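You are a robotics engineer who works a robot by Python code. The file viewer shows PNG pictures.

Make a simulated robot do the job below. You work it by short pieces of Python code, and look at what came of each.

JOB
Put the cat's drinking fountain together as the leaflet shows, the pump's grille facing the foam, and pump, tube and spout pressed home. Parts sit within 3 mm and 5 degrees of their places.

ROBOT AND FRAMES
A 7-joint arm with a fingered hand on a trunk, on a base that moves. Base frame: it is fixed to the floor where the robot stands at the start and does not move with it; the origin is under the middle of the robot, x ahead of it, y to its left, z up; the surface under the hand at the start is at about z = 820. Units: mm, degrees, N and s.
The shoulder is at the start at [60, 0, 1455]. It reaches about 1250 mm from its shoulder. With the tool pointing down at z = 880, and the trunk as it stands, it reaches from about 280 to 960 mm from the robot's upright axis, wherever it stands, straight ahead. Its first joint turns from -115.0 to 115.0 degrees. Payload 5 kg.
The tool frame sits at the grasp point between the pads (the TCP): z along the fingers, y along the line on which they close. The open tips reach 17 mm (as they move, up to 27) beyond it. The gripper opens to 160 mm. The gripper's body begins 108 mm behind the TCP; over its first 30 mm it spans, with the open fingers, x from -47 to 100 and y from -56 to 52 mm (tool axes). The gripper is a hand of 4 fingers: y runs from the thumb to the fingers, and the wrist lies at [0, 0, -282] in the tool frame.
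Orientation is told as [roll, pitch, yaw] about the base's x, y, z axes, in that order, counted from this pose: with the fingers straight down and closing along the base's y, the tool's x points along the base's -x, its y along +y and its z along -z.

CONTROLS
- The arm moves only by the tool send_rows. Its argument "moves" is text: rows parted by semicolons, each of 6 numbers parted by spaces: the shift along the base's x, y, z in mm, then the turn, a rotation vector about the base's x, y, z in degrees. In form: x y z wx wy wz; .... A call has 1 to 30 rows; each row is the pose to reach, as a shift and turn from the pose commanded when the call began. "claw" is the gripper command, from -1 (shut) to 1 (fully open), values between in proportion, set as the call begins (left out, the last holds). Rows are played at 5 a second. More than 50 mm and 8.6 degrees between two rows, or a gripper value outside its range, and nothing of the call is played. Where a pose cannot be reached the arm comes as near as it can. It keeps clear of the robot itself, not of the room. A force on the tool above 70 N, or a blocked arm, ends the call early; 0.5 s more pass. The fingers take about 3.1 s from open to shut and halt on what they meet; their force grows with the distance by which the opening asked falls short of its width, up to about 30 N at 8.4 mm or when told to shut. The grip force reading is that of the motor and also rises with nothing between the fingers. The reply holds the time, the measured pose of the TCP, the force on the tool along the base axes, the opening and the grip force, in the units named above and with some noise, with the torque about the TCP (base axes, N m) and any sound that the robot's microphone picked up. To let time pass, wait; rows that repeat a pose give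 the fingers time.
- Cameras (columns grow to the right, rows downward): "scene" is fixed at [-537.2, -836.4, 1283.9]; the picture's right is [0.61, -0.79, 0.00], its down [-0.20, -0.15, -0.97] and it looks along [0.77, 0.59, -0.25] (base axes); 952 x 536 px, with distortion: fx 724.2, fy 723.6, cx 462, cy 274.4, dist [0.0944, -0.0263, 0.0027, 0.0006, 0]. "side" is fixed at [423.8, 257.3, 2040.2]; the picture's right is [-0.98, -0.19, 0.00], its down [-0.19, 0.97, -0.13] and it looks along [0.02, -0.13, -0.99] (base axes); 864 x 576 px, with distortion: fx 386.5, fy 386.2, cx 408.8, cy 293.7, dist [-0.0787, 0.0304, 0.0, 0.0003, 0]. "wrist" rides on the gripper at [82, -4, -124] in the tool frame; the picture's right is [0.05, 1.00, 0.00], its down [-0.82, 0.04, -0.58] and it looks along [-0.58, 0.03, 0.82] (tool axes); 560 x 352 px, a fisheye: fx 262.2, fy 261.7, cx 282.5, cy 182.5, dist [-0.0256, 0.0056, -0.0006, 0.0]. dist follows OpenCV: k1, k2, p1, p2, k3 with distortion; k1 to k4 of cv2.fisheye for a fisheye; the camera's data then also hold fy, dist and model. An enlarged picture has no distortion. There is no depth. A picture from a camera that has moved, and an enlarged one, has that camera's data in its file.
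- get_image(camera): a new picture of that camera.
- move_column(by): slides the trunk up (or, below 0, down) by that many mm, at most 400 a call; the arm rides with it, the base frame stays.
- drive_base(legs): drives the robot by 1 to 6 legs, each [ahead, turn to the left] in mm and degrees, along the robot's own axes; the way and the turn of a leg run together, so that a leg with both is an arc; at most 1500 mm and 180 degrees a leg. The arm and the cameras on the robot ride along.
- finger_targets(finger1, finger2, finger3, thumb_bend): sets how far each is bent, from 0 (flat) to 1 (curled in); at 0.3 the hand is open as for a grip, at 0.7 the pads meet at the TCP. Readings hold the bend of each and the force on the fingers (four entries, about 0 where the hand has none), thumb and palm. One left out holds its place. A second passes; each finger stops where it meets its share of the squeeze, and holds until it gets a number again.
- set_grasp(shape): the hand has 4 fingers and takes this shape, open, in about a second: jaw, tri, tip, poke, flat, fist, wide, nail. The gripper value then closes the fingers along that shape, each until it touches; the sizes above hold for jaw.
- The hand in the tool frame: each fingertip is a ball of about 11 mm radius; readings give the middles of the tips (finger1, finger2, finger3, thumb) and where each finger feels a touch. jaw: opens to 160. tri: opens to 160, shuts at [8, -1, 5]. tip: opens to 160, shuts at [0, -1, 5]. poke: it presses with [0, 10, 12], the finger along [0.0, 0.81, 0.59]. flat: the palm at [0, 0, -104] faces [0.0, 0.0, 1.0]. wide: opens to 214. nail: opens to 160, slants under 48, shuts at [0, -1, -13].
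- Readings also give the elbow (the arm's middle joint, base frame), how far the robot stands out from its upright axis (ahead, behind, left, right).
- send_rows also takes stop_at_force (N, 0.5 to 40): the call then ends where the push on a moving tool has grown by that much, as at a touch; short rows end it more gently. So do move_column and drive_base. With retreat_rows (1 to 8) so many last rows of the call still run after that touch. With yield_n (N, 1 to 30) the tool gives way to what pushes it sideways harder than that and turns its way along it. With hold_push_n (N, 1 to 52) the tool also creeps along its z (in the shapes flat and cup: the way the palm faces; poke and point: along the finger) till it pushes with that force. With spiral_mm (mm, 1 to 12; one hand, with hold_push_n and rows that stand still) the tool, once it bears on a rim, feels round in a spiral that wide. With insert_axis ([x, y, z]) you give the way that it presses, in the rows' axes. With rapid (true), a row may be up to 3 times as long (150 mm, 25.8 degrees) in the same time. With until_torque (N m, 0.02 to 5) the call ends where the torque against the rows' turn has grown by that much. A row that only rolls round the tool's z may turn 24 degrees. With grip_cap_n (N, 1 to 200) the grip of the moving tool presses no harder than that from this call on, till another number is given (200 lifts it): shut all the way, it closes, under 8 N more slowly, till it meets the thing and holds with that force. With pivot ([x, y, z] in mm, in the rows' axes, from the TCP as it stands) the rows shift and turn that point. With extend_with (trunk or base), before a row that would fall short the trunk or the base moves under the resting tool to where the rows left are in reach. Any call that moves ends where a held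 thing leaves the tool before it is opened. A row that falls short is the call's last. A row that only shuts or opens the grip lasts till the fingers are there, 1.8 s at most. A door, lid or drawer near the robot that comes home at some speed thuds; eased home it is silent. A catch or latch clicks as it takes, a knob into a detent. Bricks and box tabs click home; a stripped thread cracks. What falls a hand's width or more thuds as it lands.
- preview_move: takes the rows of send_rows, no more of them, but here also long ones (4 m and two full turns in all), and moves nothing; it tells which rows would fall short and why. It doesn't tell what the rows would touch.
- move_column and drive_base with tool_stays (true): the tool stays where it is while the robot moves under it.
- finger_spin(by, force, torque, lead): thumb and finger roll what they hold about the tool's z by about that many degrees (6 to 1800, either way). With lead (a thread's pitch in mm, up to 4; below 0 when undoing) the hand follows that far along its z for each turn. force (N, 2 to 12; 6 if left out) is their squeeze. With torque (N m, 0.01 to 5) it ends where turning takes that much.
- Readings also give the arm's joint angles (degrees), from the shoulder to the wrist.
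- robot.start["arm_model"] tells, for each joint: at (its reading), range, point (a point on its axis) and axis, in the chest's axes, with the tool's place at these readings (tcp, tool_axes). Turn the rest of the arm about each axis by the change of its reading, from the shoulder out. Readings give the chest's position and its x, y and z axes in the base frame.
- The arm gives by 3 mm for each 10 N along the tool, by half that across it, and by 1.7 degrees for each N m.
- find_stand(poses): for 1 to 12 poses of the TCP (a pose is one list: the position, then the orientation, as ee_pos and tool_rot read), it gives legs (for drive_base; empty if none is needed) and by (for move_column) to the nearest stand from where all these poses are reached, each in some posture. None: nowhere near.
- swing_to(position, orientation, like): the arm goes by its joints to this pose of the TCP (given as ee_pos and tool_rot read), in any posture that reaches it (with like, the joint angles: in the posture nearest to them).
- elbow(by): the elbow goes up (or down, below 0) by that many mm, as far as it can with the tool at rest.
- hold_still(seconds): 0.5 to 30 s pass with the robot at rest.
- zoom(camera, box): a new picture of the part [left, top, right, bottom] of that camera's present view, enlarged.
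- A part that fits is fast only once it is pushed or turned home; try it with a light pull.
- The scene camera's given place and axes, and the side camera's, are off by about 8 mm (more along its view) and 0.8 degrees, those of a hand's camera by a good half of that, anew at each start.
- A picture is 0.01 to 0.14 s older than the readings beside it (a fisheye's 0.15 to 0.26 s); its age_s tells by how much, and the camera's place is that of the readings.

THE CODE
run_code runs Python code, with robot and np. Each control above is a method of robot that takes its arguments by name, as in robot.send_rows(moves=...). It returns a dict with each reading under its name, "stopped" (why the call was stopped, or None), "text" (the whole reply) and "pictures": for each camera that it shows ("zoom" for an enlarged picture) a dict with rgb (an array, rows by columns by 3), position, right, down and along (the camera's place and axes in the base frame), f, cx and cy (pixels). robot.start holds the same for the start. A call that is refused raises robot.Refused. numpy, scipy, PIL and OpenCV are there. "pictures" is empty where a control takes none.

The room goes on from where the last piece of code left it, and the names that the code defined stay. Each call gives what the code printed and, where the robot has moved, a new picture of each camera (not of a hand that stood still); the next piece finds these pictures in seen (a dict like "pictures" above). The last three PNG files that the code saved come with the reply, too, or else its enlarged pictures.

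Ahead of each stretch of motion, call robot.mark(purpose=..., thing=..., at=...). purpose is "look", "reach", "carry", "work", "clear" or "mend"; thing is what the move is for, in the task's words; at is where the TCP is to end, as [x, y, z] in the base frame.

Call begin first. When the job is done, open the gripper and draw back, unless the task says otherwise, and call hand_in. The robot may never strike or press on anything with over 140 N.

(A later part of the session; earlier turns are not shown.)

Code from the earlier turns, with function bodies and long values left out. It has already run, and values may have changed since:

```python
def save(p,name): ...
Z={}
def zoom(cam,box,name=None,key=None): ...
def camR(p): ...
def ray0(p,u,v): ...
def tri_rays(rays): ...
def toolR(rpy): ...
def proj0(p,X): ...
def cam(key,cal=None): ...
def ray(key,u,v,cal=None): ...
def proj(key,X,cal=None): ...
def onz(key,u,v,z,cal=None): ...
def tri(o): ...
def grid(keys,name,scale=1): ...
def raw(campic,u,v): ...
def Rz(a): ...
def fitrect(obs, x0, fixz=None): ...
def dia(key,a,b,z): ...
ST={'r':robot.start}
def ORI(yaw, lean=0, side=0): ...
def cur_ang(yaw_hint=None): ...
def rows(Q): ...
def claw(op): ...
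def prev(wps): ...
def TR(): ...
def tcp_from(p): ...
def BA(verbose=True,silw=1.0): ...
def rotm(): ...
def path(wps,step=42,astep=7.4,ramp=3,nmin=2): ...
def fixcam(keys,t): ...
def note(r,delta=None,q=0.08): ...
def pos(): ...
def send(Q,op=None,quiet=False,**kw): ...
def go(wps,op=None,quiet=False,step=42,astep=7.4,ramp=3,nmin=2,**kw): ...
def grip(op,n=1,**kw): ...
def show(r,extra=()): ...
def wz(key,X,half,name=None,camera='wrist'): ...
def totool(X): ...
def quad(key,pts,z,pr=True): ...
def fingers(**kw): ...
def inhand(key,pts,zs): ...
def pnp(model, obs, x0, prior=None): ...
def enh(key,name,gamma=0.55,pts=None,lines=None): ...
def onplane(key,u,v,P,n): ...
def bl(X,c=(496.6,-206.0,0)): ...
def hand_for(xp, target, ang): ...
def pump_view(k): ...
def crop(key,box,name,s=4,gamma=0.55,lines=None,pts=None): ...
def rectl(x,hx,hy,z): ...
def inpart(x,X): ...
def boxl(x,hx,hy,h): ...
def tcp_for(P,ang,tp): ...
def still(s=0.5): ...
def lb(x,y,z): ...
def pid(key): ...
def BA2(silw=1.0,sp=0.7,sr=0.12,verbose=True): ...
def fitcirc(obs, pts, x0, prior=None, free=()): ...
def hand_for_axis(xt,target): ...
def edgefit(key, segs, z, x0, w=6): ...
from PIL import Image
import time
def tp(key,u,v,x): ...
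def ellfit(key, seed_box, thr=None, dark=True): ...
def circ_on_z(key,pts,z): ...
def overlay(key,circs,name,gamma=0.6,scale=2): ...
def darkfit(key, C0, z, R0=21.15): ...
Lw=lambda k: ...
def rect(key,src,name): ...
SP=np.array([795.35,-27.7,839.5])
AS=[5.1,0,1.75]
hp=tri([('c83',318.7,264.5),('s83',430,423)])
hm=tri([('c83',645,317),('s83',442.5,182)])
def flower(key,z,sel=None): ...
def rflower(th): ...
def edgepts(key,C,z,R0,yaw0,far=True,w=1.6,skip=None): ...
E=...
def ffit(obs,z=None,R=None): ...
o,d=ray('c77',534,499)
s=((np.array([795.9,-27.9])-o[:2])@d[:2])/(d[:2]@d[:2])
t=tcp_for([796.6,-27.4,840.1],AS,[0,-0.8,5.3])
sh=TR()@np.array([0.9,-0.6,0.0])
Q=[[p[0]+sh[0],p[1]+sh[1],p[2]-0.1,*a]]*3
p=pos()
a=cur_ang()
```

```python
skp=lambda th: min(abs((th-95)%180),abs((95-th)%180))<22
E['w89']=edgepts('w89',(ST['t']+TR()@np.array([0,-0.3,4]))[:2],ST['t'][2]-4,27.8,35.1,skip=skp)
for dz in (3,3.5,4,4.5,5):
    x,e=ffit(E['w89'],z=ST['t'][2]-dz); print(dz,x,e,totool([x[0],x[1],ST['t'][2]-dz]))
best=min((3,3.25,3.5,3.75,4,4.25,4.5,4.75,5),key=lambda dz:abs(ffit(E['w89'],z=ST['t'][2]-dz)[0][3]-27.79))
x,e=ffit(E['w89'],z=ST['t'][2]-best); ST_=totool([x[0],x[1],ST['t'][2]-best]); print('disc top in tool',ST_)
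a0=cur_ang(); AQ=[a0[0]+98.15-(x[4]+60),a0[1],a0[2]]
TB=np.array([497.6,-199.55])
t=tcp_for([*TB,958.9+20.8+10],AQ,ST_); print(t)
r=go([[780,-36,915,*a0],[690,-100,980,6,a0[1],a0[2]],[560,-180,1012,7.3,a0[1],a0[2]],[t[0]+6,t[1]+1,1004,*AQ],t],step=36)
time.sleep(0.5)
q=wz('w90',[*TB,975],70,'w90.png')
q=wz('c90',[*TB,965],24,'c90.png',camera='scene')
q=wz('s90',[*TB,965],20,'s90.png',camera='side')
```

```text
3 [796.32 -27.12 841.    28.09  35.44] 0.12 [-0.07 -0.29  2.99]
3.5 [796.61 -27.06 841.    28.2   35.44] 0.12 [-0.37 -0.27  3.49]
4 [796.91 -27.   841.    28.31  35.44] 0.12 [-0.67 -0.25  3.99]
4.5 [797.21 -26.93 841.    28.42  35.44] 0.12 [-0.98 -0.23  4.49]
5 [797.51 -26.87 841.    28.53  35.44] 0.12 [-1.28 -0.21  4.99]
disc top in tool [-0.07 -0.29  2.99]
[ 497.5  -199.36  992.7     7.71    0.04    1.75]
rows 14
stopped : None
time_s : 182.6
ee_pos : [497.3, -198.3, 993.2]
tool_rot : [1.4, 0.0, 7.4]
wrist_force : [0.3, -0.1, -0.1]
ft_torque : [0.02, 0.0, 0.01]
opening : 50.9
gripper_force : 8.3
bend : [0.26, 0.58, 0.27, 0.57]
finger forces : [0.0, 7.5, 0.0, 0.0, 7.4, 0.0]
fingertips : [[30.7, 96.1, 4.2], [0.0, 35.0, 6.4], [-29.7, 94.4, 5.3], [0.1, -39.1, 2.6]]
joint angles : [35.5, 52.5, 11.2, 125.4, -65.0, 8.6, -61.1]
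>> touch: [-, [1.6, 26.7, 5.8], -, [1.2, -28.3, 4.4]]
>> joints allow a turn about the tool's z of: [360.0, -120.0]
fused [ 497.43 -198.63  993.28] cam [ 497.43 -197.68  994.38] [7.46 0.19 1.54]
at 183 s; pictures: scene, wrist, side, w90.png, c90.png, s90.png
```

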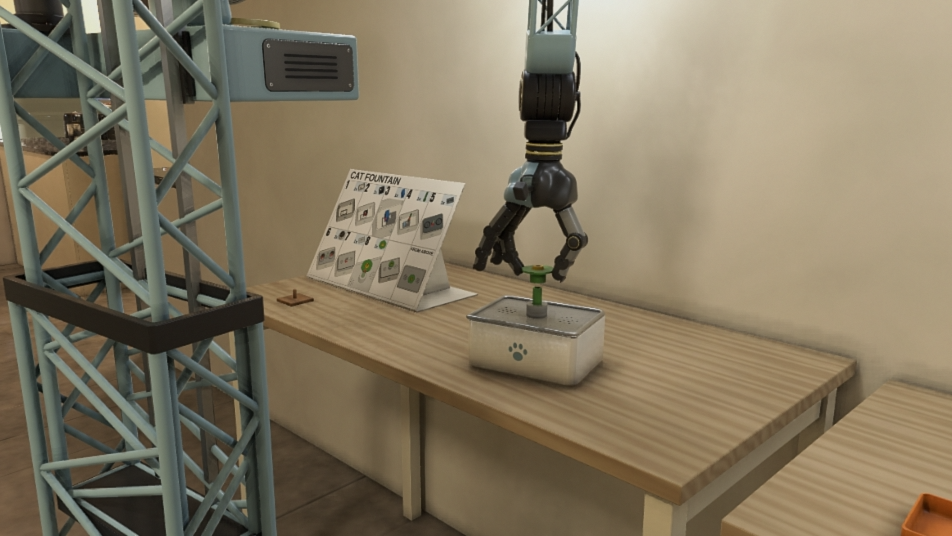

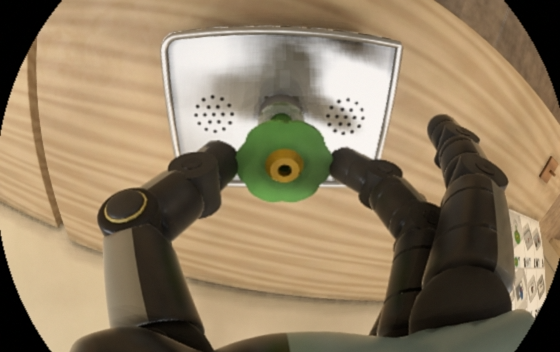

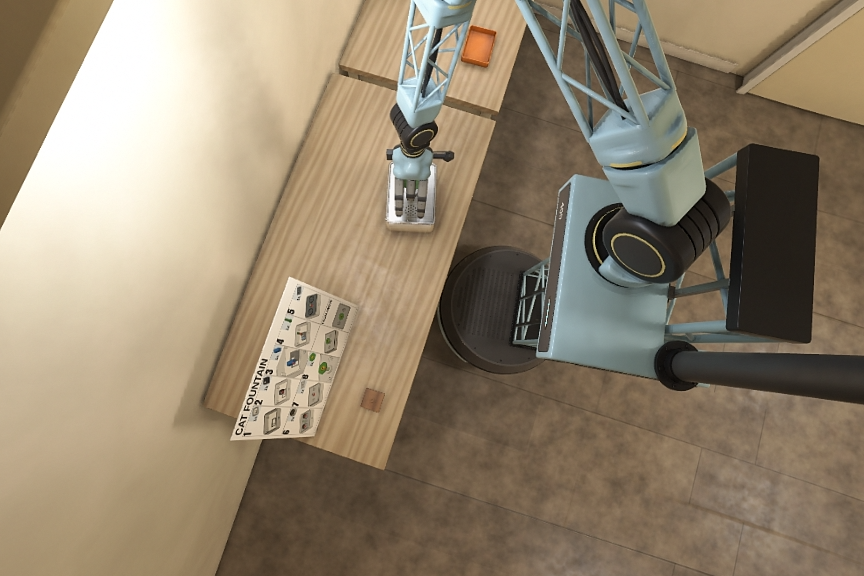

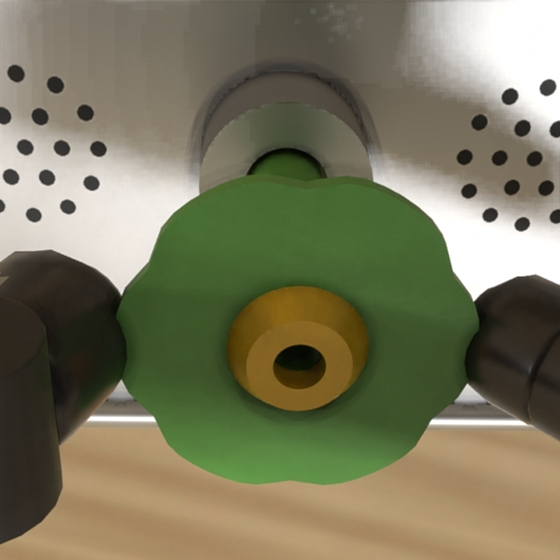

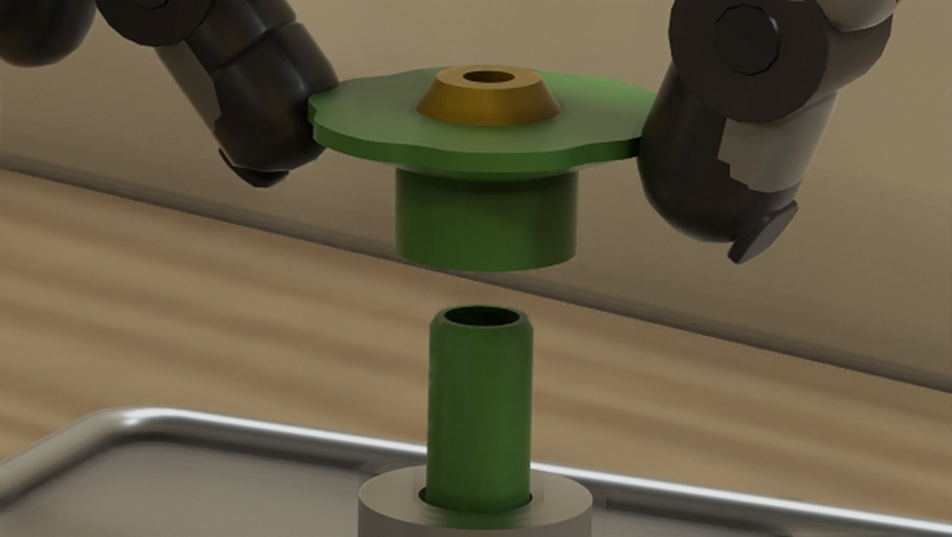

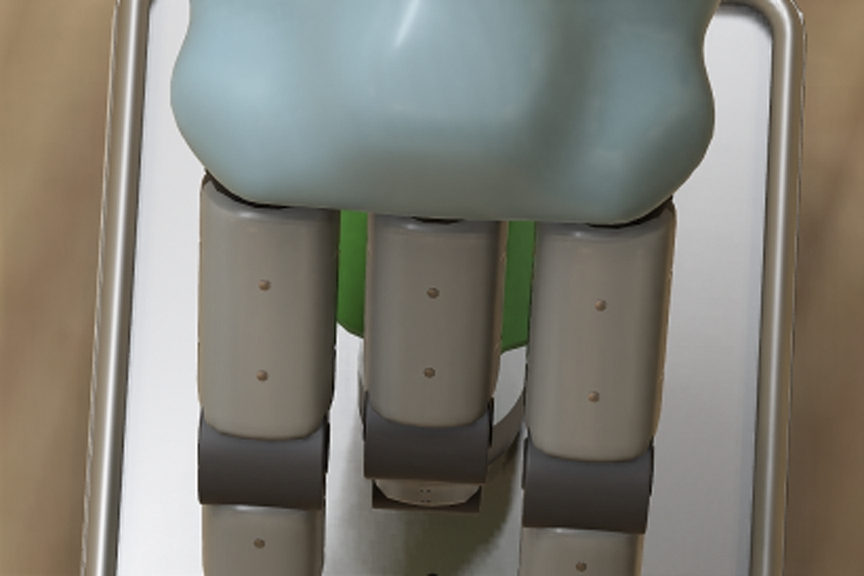

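```python
H=tri([('c90',488.7,76),('w90',299.7,366.5)]); print('cone top',H)
print('tube top in scene',proj('c90',[*TB,958.9]), 'seen (481.5,315.5)')
# wrist camera error from the lid's hole patterns
print('hm',proj('w90',hm[0]),'seen (25.5,147.5)','hp',proj('w90',hp[0]),'seen (499.5,158)')
e_m=onz('w90',25.5,147.5,909.55)-hm[0]; e_p=onz('w90',499.5,158,909.55)-hp[0]; print(e_m,e_p)
print('tube base', onz('w90',287,178,929.5), onz('w90',287,149,929.5))
print('cone top by wrist at z',[(z,onz('w90',299.7,366.5,z).round(2)) for z in (994,995,996)])
print('socket r',np.linalg.norm(onz('c90',396,247,969)-onz('c90',577,247,969))/2)
def scene_lat(u_,v_):
    o,d=ray('c90',u_,v_); n=np.array([d[1],-d[0],0]); n/=np.linalg.norm(n); return (o[:2]-TB)@n[:2], n
for uv in [(488.7,76),(486.3,247),(481.5,315.5),(478.7,495)]: print(uv,scene_lat(*uv))
```

```text
cone top (array([ 497.13, -199.28,  996.81]), [0.5699722599574218, 0.5699722599573188])
tube top in scene [482.5  316.27] seen (481.5,315.5)
hm [ 24.   150.61] seen (25.5,147.5) hp [532.59 163.58] seen (499.5,158)
[-0.74  0.3  -0.07] [-0.04 -7.88  0.06]
tube base [ 493.72 -199.29  929.5 ] [ 487.7  -200.35  929.5 ]
cone top by wrist at z [(994, array([ 498.47, -198.4 ,  994.  ])), (995, array([ 497.85, -198.56,  995.  ])), (996, array([ 497.23, -198.71,  996.  ]))]
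socket r 13.883016726063437
(488.7, 76) (np.float64(0.07373105032700082), array([ 0.52, -0.85,  0.  ]))
(486.3, 247) (np.float64(0.32836247724649836), array([ 0.52, -0.85,  0.  ]))
(481.5, 315.5) (np.float64(-0.15467199810528756), array([ 0.52, -0.85,  0.  ]))
(478.7, 495) (np.float64(0.07036012128456885), array([ 0.52, -0.85,  0.  ]))
at 183 s; pictures: none, as the robot has not moved
```

```python
p=pos(); a=cur_ang(); a2=[a[0]+0.3,a[1]-0.1,a[2]+0.15]
robot.mark(purpose='work',thing='spout',at=[497,-199,966])
Q=[[p[0]-0.45,p[1]-0.2,p[2]-dz,*a2] for dz in [4,8,10.5,12.5,14.5,16.5,18.5,20.5,22.5,24.5,26.5,28.5,30.5,32]]
r=send(Q,stop_at_force=6.0)
time.sleep(0.5)
q=wz('w91',ST['t']-[0,0,10],70,'w91.png')
q=wz('c91',[*TB,965],24,'c91.png',camera='scene')
```

```text
rows 14
stopped : stopped in row 13: the force on the tool changed by as much as was asked; the commanded pose now lies on the row's line, as far along as the tool got
time_s : 185.8
ee_pos : [498.3, -199.6, 967.6]
tool_rot : [1.7, -0.3, 7.9]
wrist_force : [0.9, 0.5, 2.3]
ft_torque : [0.01, 0.02, 0.01]
opening : 51.4
gripper_force : 8.3
bend : [0.26, 0.58, 0.27, 0.57]
finger forces : [0.0, 8.6, 0.0, 0.0, 8.4, 0.0]
fingertips : [[30.7, 96.1, 4.2], [-0.1, 35.7, 6.3], [-29.7, 94.4, 5.3], [0.0, -38.4, 4.2]]
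joint angles : [31.4, 55.1, 6.4, 124.2, -66.5, 4.0, -59.1]
>> touch: [-, [0.3, 27.7, 5.3], -, [-0.5, -27.6, 3.3]]
>> joints allow a turn about the tool's z of: [360.0, -120.0]
>> heard: snap
>> stopped in row 13: the force on the tool changed by as much as was asked; the commanded pose now lies on the row's line, as far along as the tool got
fused [ 498.05 -199.4   967.38] cam [ 497.8  -199.2   967.17] [ 7.97 -0.27  1.71]
at 186 s; pictures: scene, wrist, side, w91.png, c91.png
```

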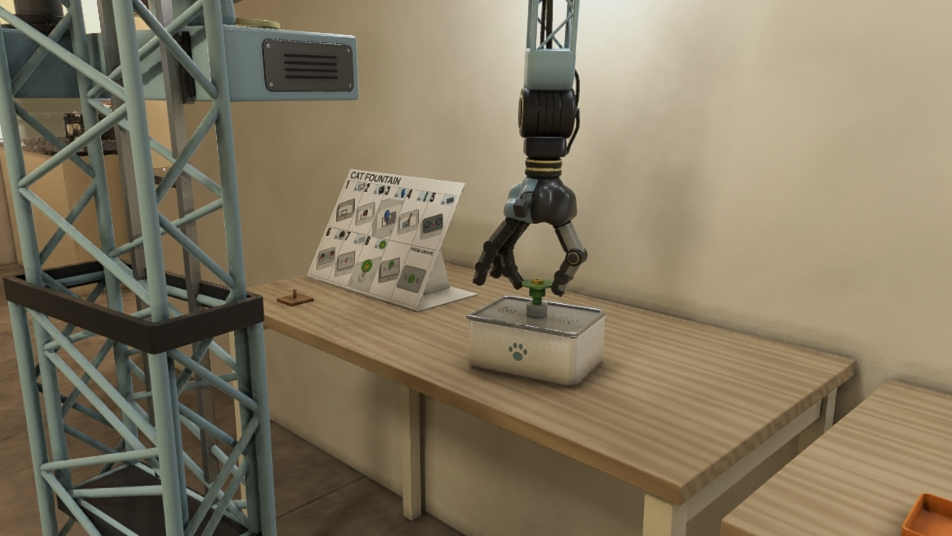

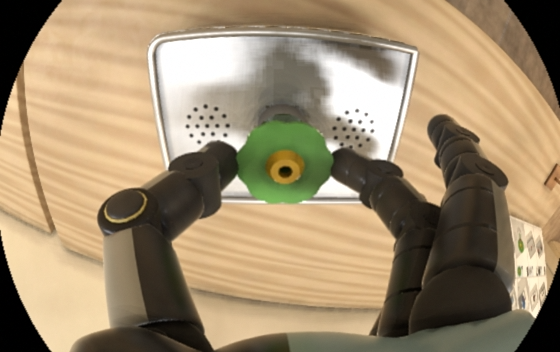

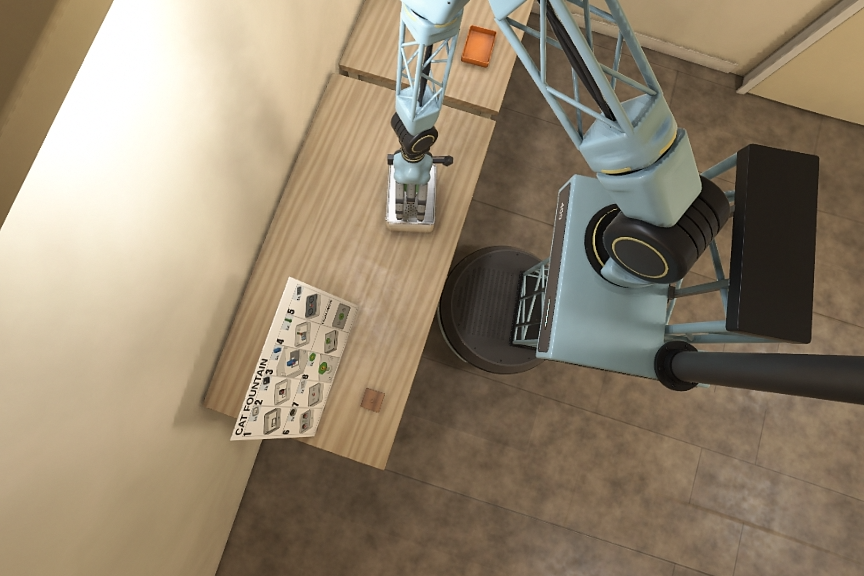

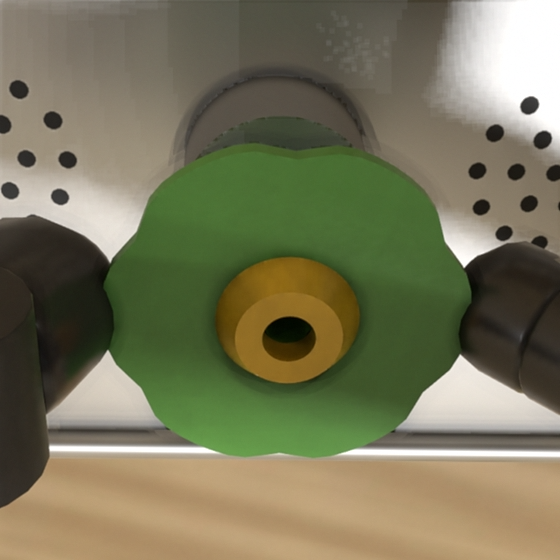

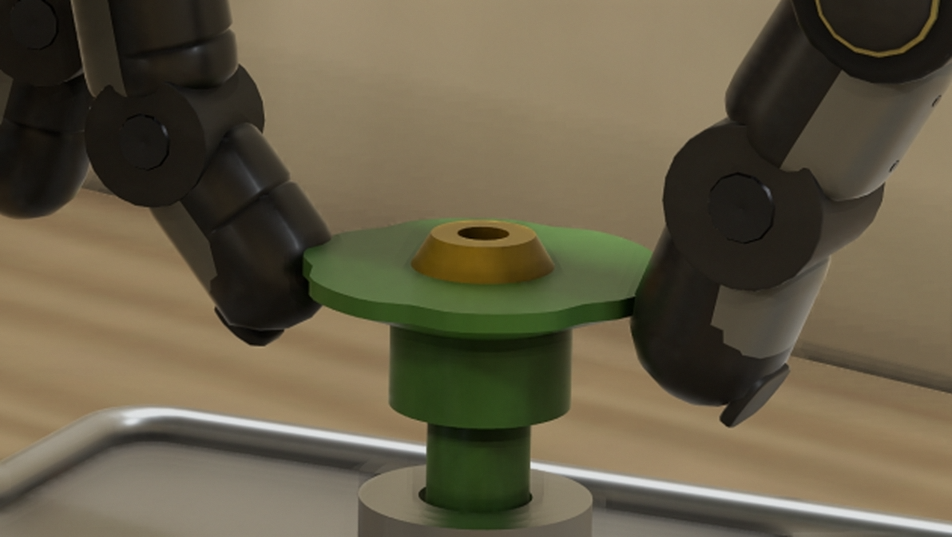

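```python
p=pos(); a=cur_ang(); tz=ST['t'][2]; print(p,tz)
robot.mark(purpose='work',thing='spout',at=[498,-199,969])
Q=[[p[0],p[1],p[2]+dz,*a] for dz in [0.7,1.3,1.8,2.2,2.2,2.2]]
r=send(Q,stop_at_force=6.5)
time.sleep(0.3)
q=wz('c92',[*TB,965],24,'c92.png',camera='scene')
im=np.dstack([Z['c91']['rgb'].mean(2),Z['c92']['rgb'].mean(2),Z['c92']['rgb'].mean(2)]); Image.fromarray(np.clip(im*1.6,0,255).astype(np.uint8)).save('d.png')
```

```text
[ 498.05 -199.4   966.69] 967.3827221133497
rows 6
stopped : None
time_s : 187.2
ee_pos : [497.7, -200.2, 968.2]
tool_rot : [1.7, -0.3, 7.9]
wrist_force : [0.6, 0.7, -2.2]
ft_torque : [0.0, -0.03, -0.02]
opening : 51.4
gripper_force : 7.5
bend : [0.26, 0.57, 0.27, 0.57]
finger forces : [0.1, 8.2, 0.1, 0.0, 8.0, 0.0]
fingertips : [[30.7, 96.1, 4.2], [-0.1, 35.7, 6.3], [-29.7, 94.4, 5.3], [0.0, -38.4, 4.2]]
joint angles : [31.6, 55.0, 6.7, 124.2, -66.4, 4.2, -59.2]
>> mean force: [0.86, 0.79, -1.85]
>> touch: [-, [0.1, 28.0, 3.8], -, [0.3, -28.4, 3.6]]
>> joints allow a turn about the tool's z of: [360.0, -120.0]
fused [ 497.75 -199.56  968.39] cam [ 497.23 -199.21  968.87] [ 7.99 -0.26  1.83]
at 187 s; pictures: scene, wrist, side, c92.png, d.png
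```

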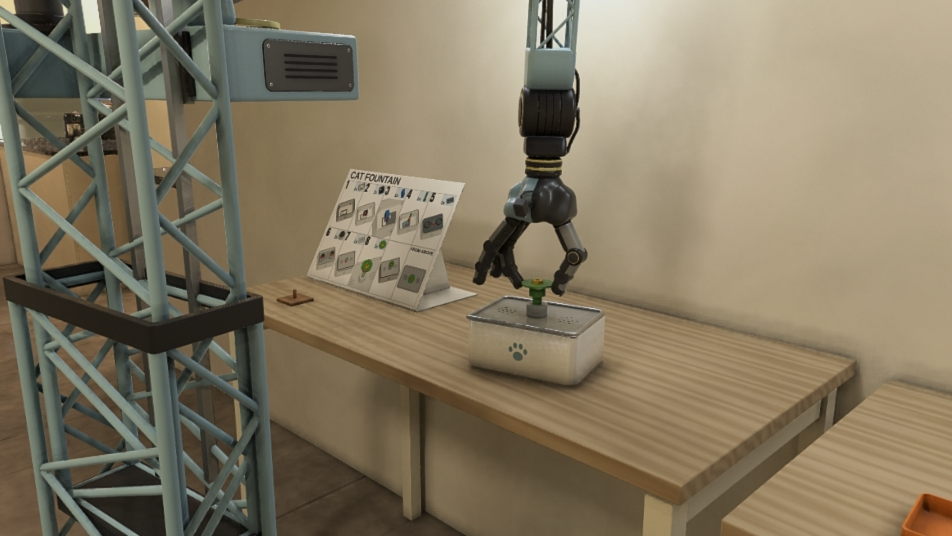

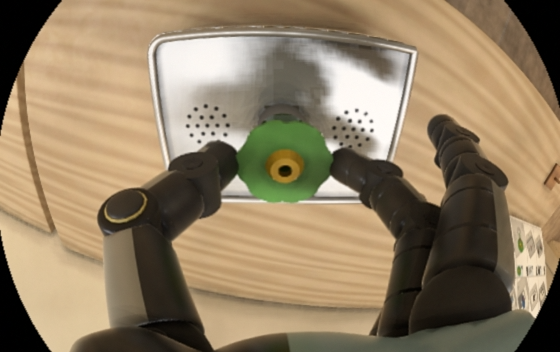

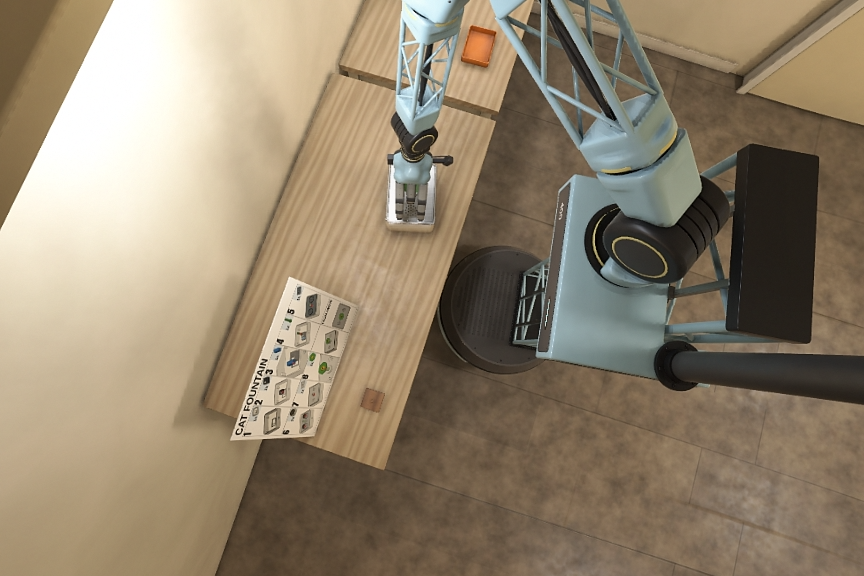

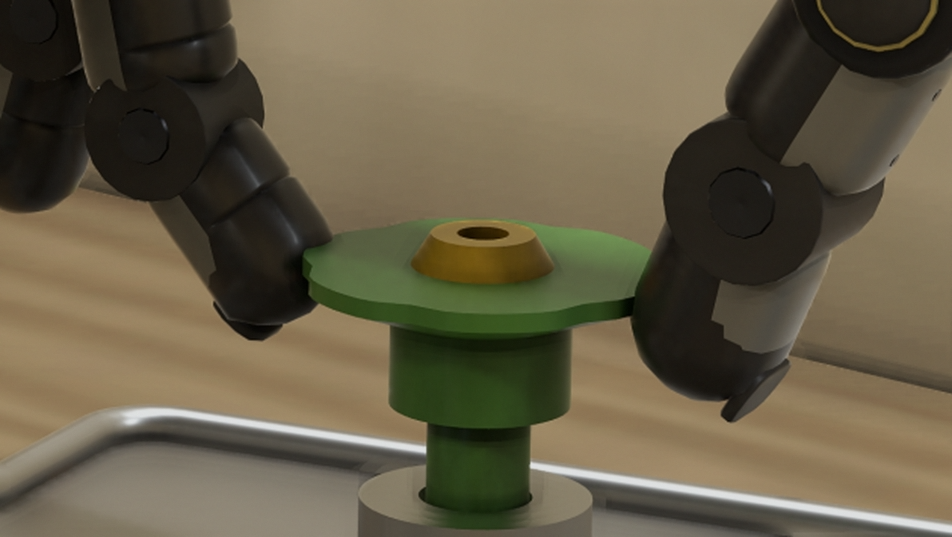

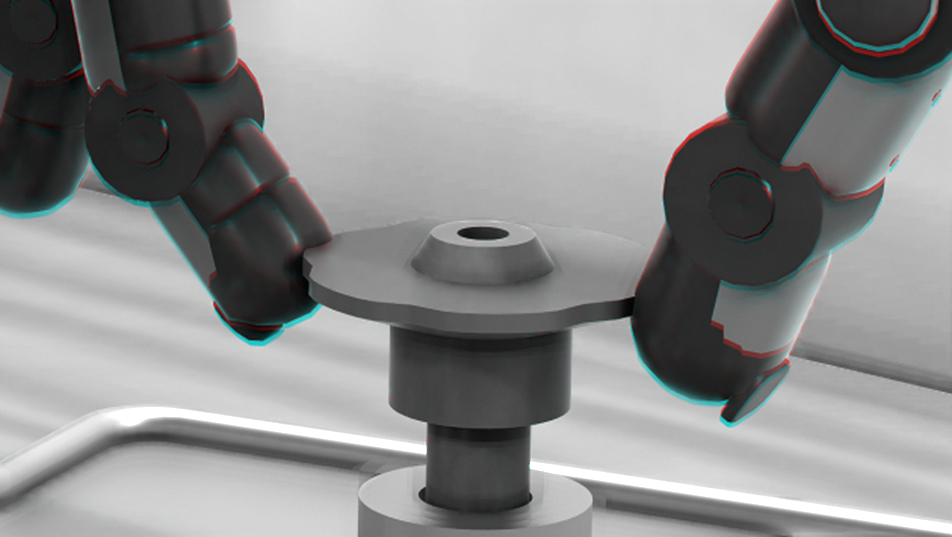

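```python
p=pos(); a=cur_ang()
robot.mark(purpose='clear',thing='spout',at=[435,-300,1090])
Q1=path([[p[0],p[1],p[2]+45,*a],[475,-230,1065,a[0],0,1],[435,-300,1090,a[0],0,0]],step=38)
Q=np.r_[[[p[0],p[1],p[2]-0.7,*a]]*3,Q1]
r=send(Q,op=100)
time.sleep(0.6)
q=wz('c93',[*TB,900],60,'c93.png',camera='scene')
q=wz('s93',[*TB,915],45,'s93.png',camera='side')
q=wz('w93',[*TB,930],90,'w93.png')
```

```text
rows 11
stopped : None
time_s : 191.2
ee_pos : [432.4, -299.8, 1089.6]
tool_rot : [0.4, 0.2, 8.0]
wrist_force : [-0.5, -0.9, 1.2]
ft_torque : [-0.05, -0.02, 0.02]
opening : 99.3
gripper_force : 0.1
bend : [0.02, 0.45, 0.01, 0.46]
finger forces : [0.0, 0.0, 0.0, 0.0, 0.0, 0.0]
fingertips : [[29.2, 124.7, -15.3], [-0.5, 60.5, 7.3], [-29.7, 125.4, -14.8], [-0.1, -61.7, 4.2]]
joint angles : [60.8, 42.6, 25.1, 129.6, -57.8, 19.8, -83.6]
>> joints allow a turn about the tool's z of: [360.0, -100.0]
fused [ 434.04 -299.62 1089.91] cam [ 433.63 -298.62 1090.04] [8.16 0.26 0.29]
at 191 s; pictures: scene, wrist, side, c93.png, s93.png, w93.png
```

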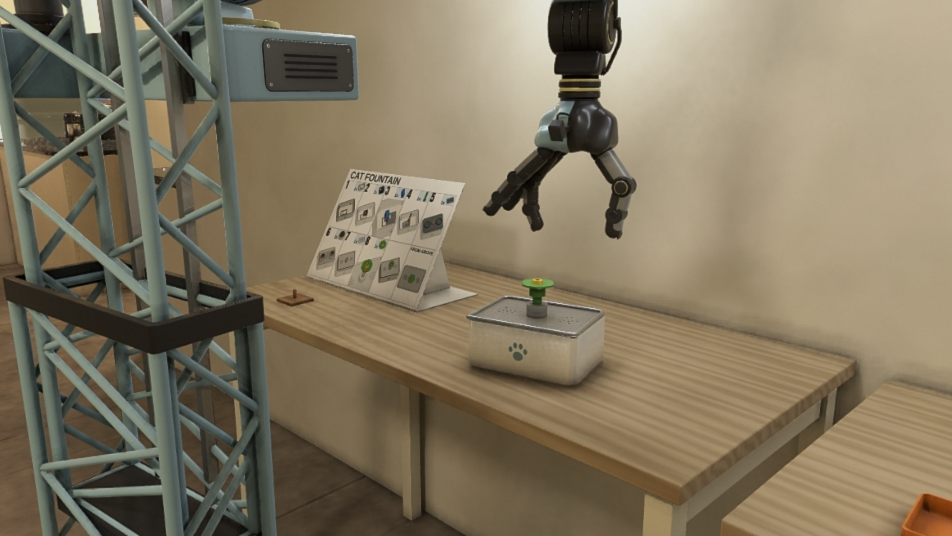

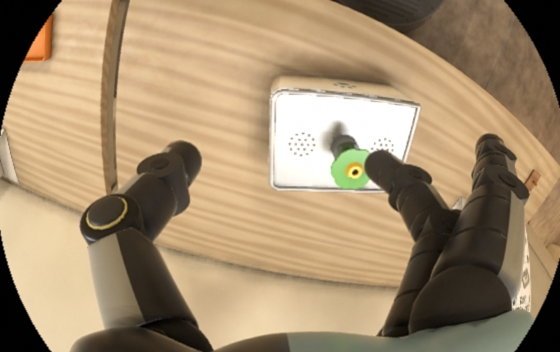

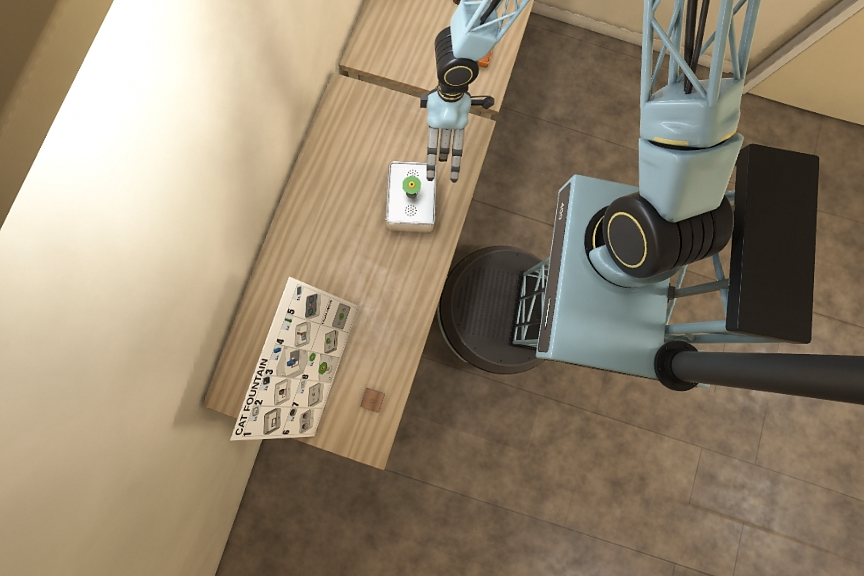

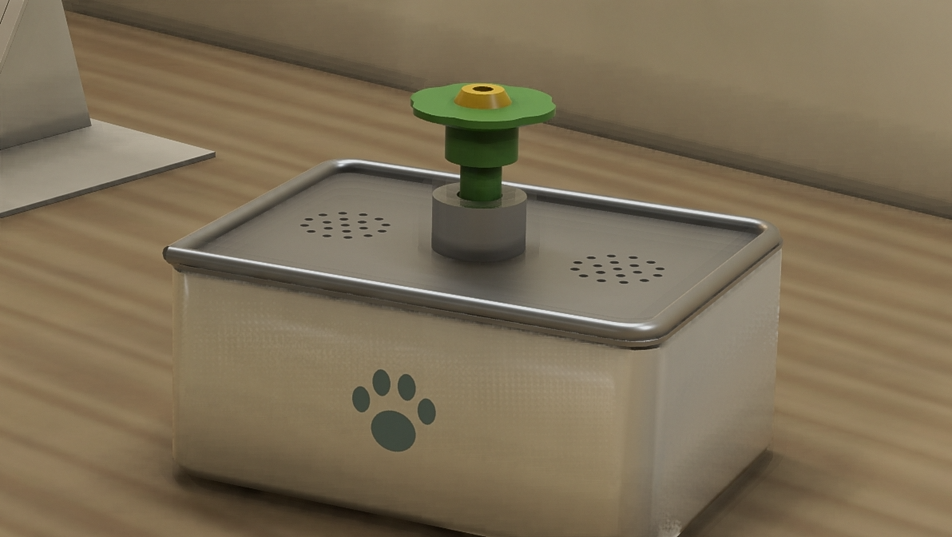

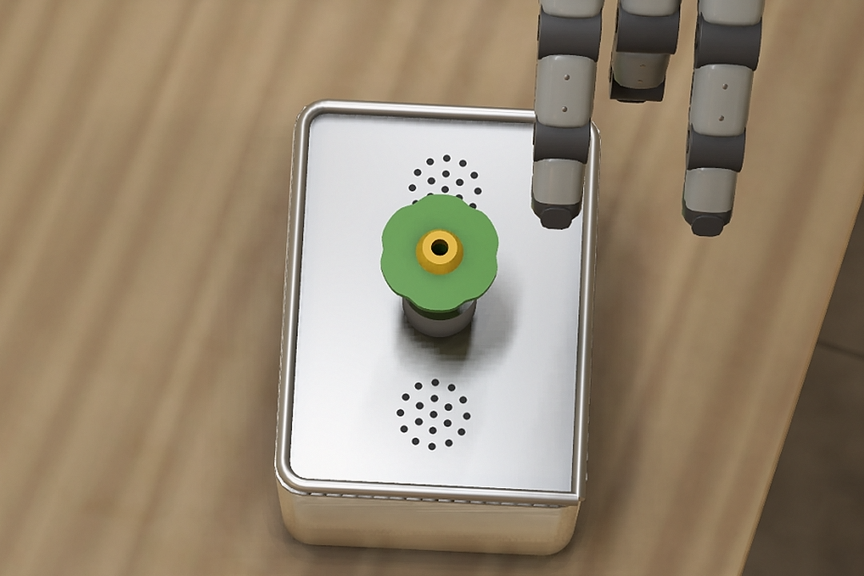

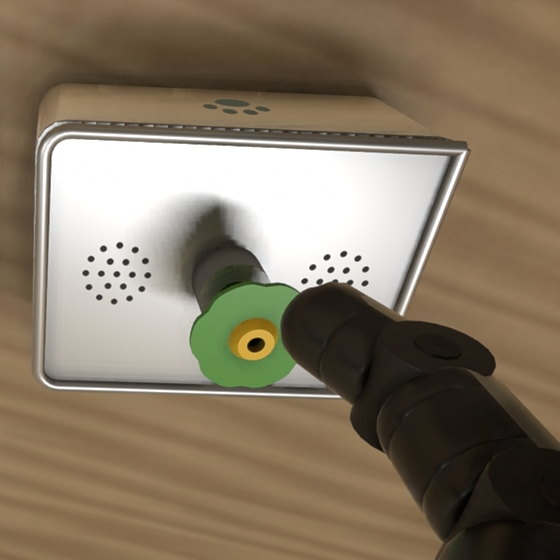

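```python
print('spout',tri([('c93',483,88.5),('s93',439.5,247.5)]))
h1=tri([('c93',345,225),('s93',433.5,414.5)])[0]; h2=tri([('c93',617.5,268.8),('s93',445,189.5)])[0]; d=h1-h2
print('lid',(h1+h2)/2,np.degrees(np.arctan2(d[1],d[0]))-90,np.degrees(np.arcsin(d[2]/np.linalg.norm(d))))
for c in ['scene','side']:
    a_=robot.start['pictures'][c]['rgb']; b_=robot.get_image(camera=c)['pictures'][c]['rgb']
    Image.fromarray(np.dstack([a_.mean(2),b_.mean(2),b_.mean(2)]).astype(np.uint8)).save('diff_%s.png'%c)
```

```text
spout (array([ 497.54, -199.22,  972.18]), [0.2531770298518714, 0.2531770298518086])
lid [ 496.78 -199.29  909.56] 7.953292612441601 -0.06549656206434792
at 191 s; pictures: diff_scene.png, diff_side.png
```

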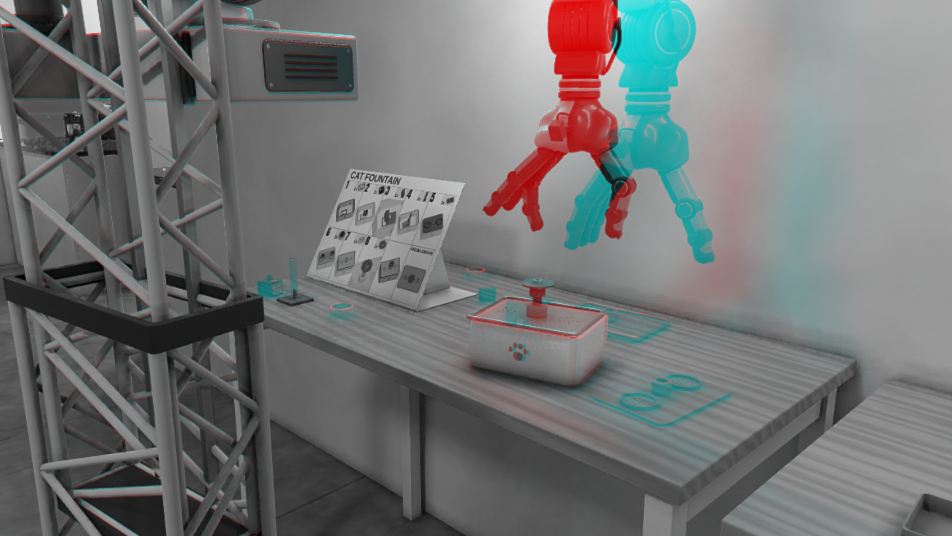

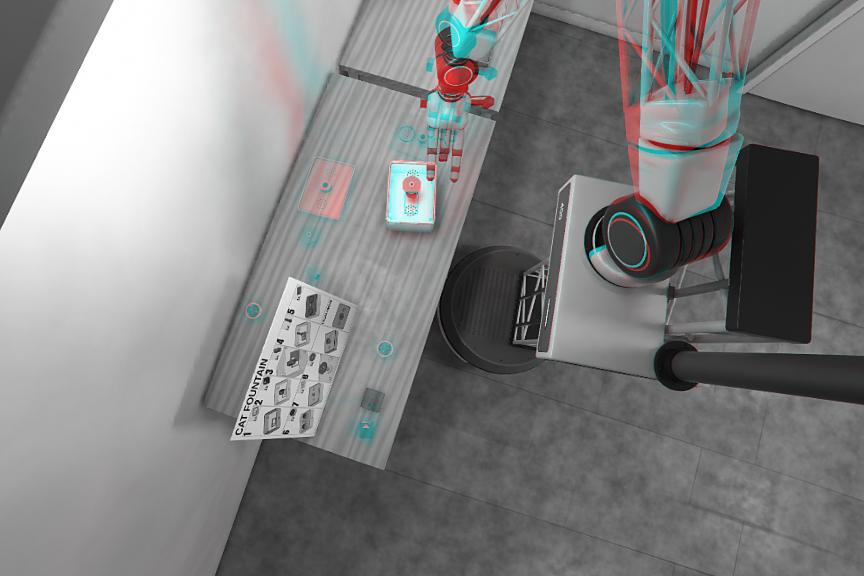

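Request:
hand_in()

```text
Handed in.
```

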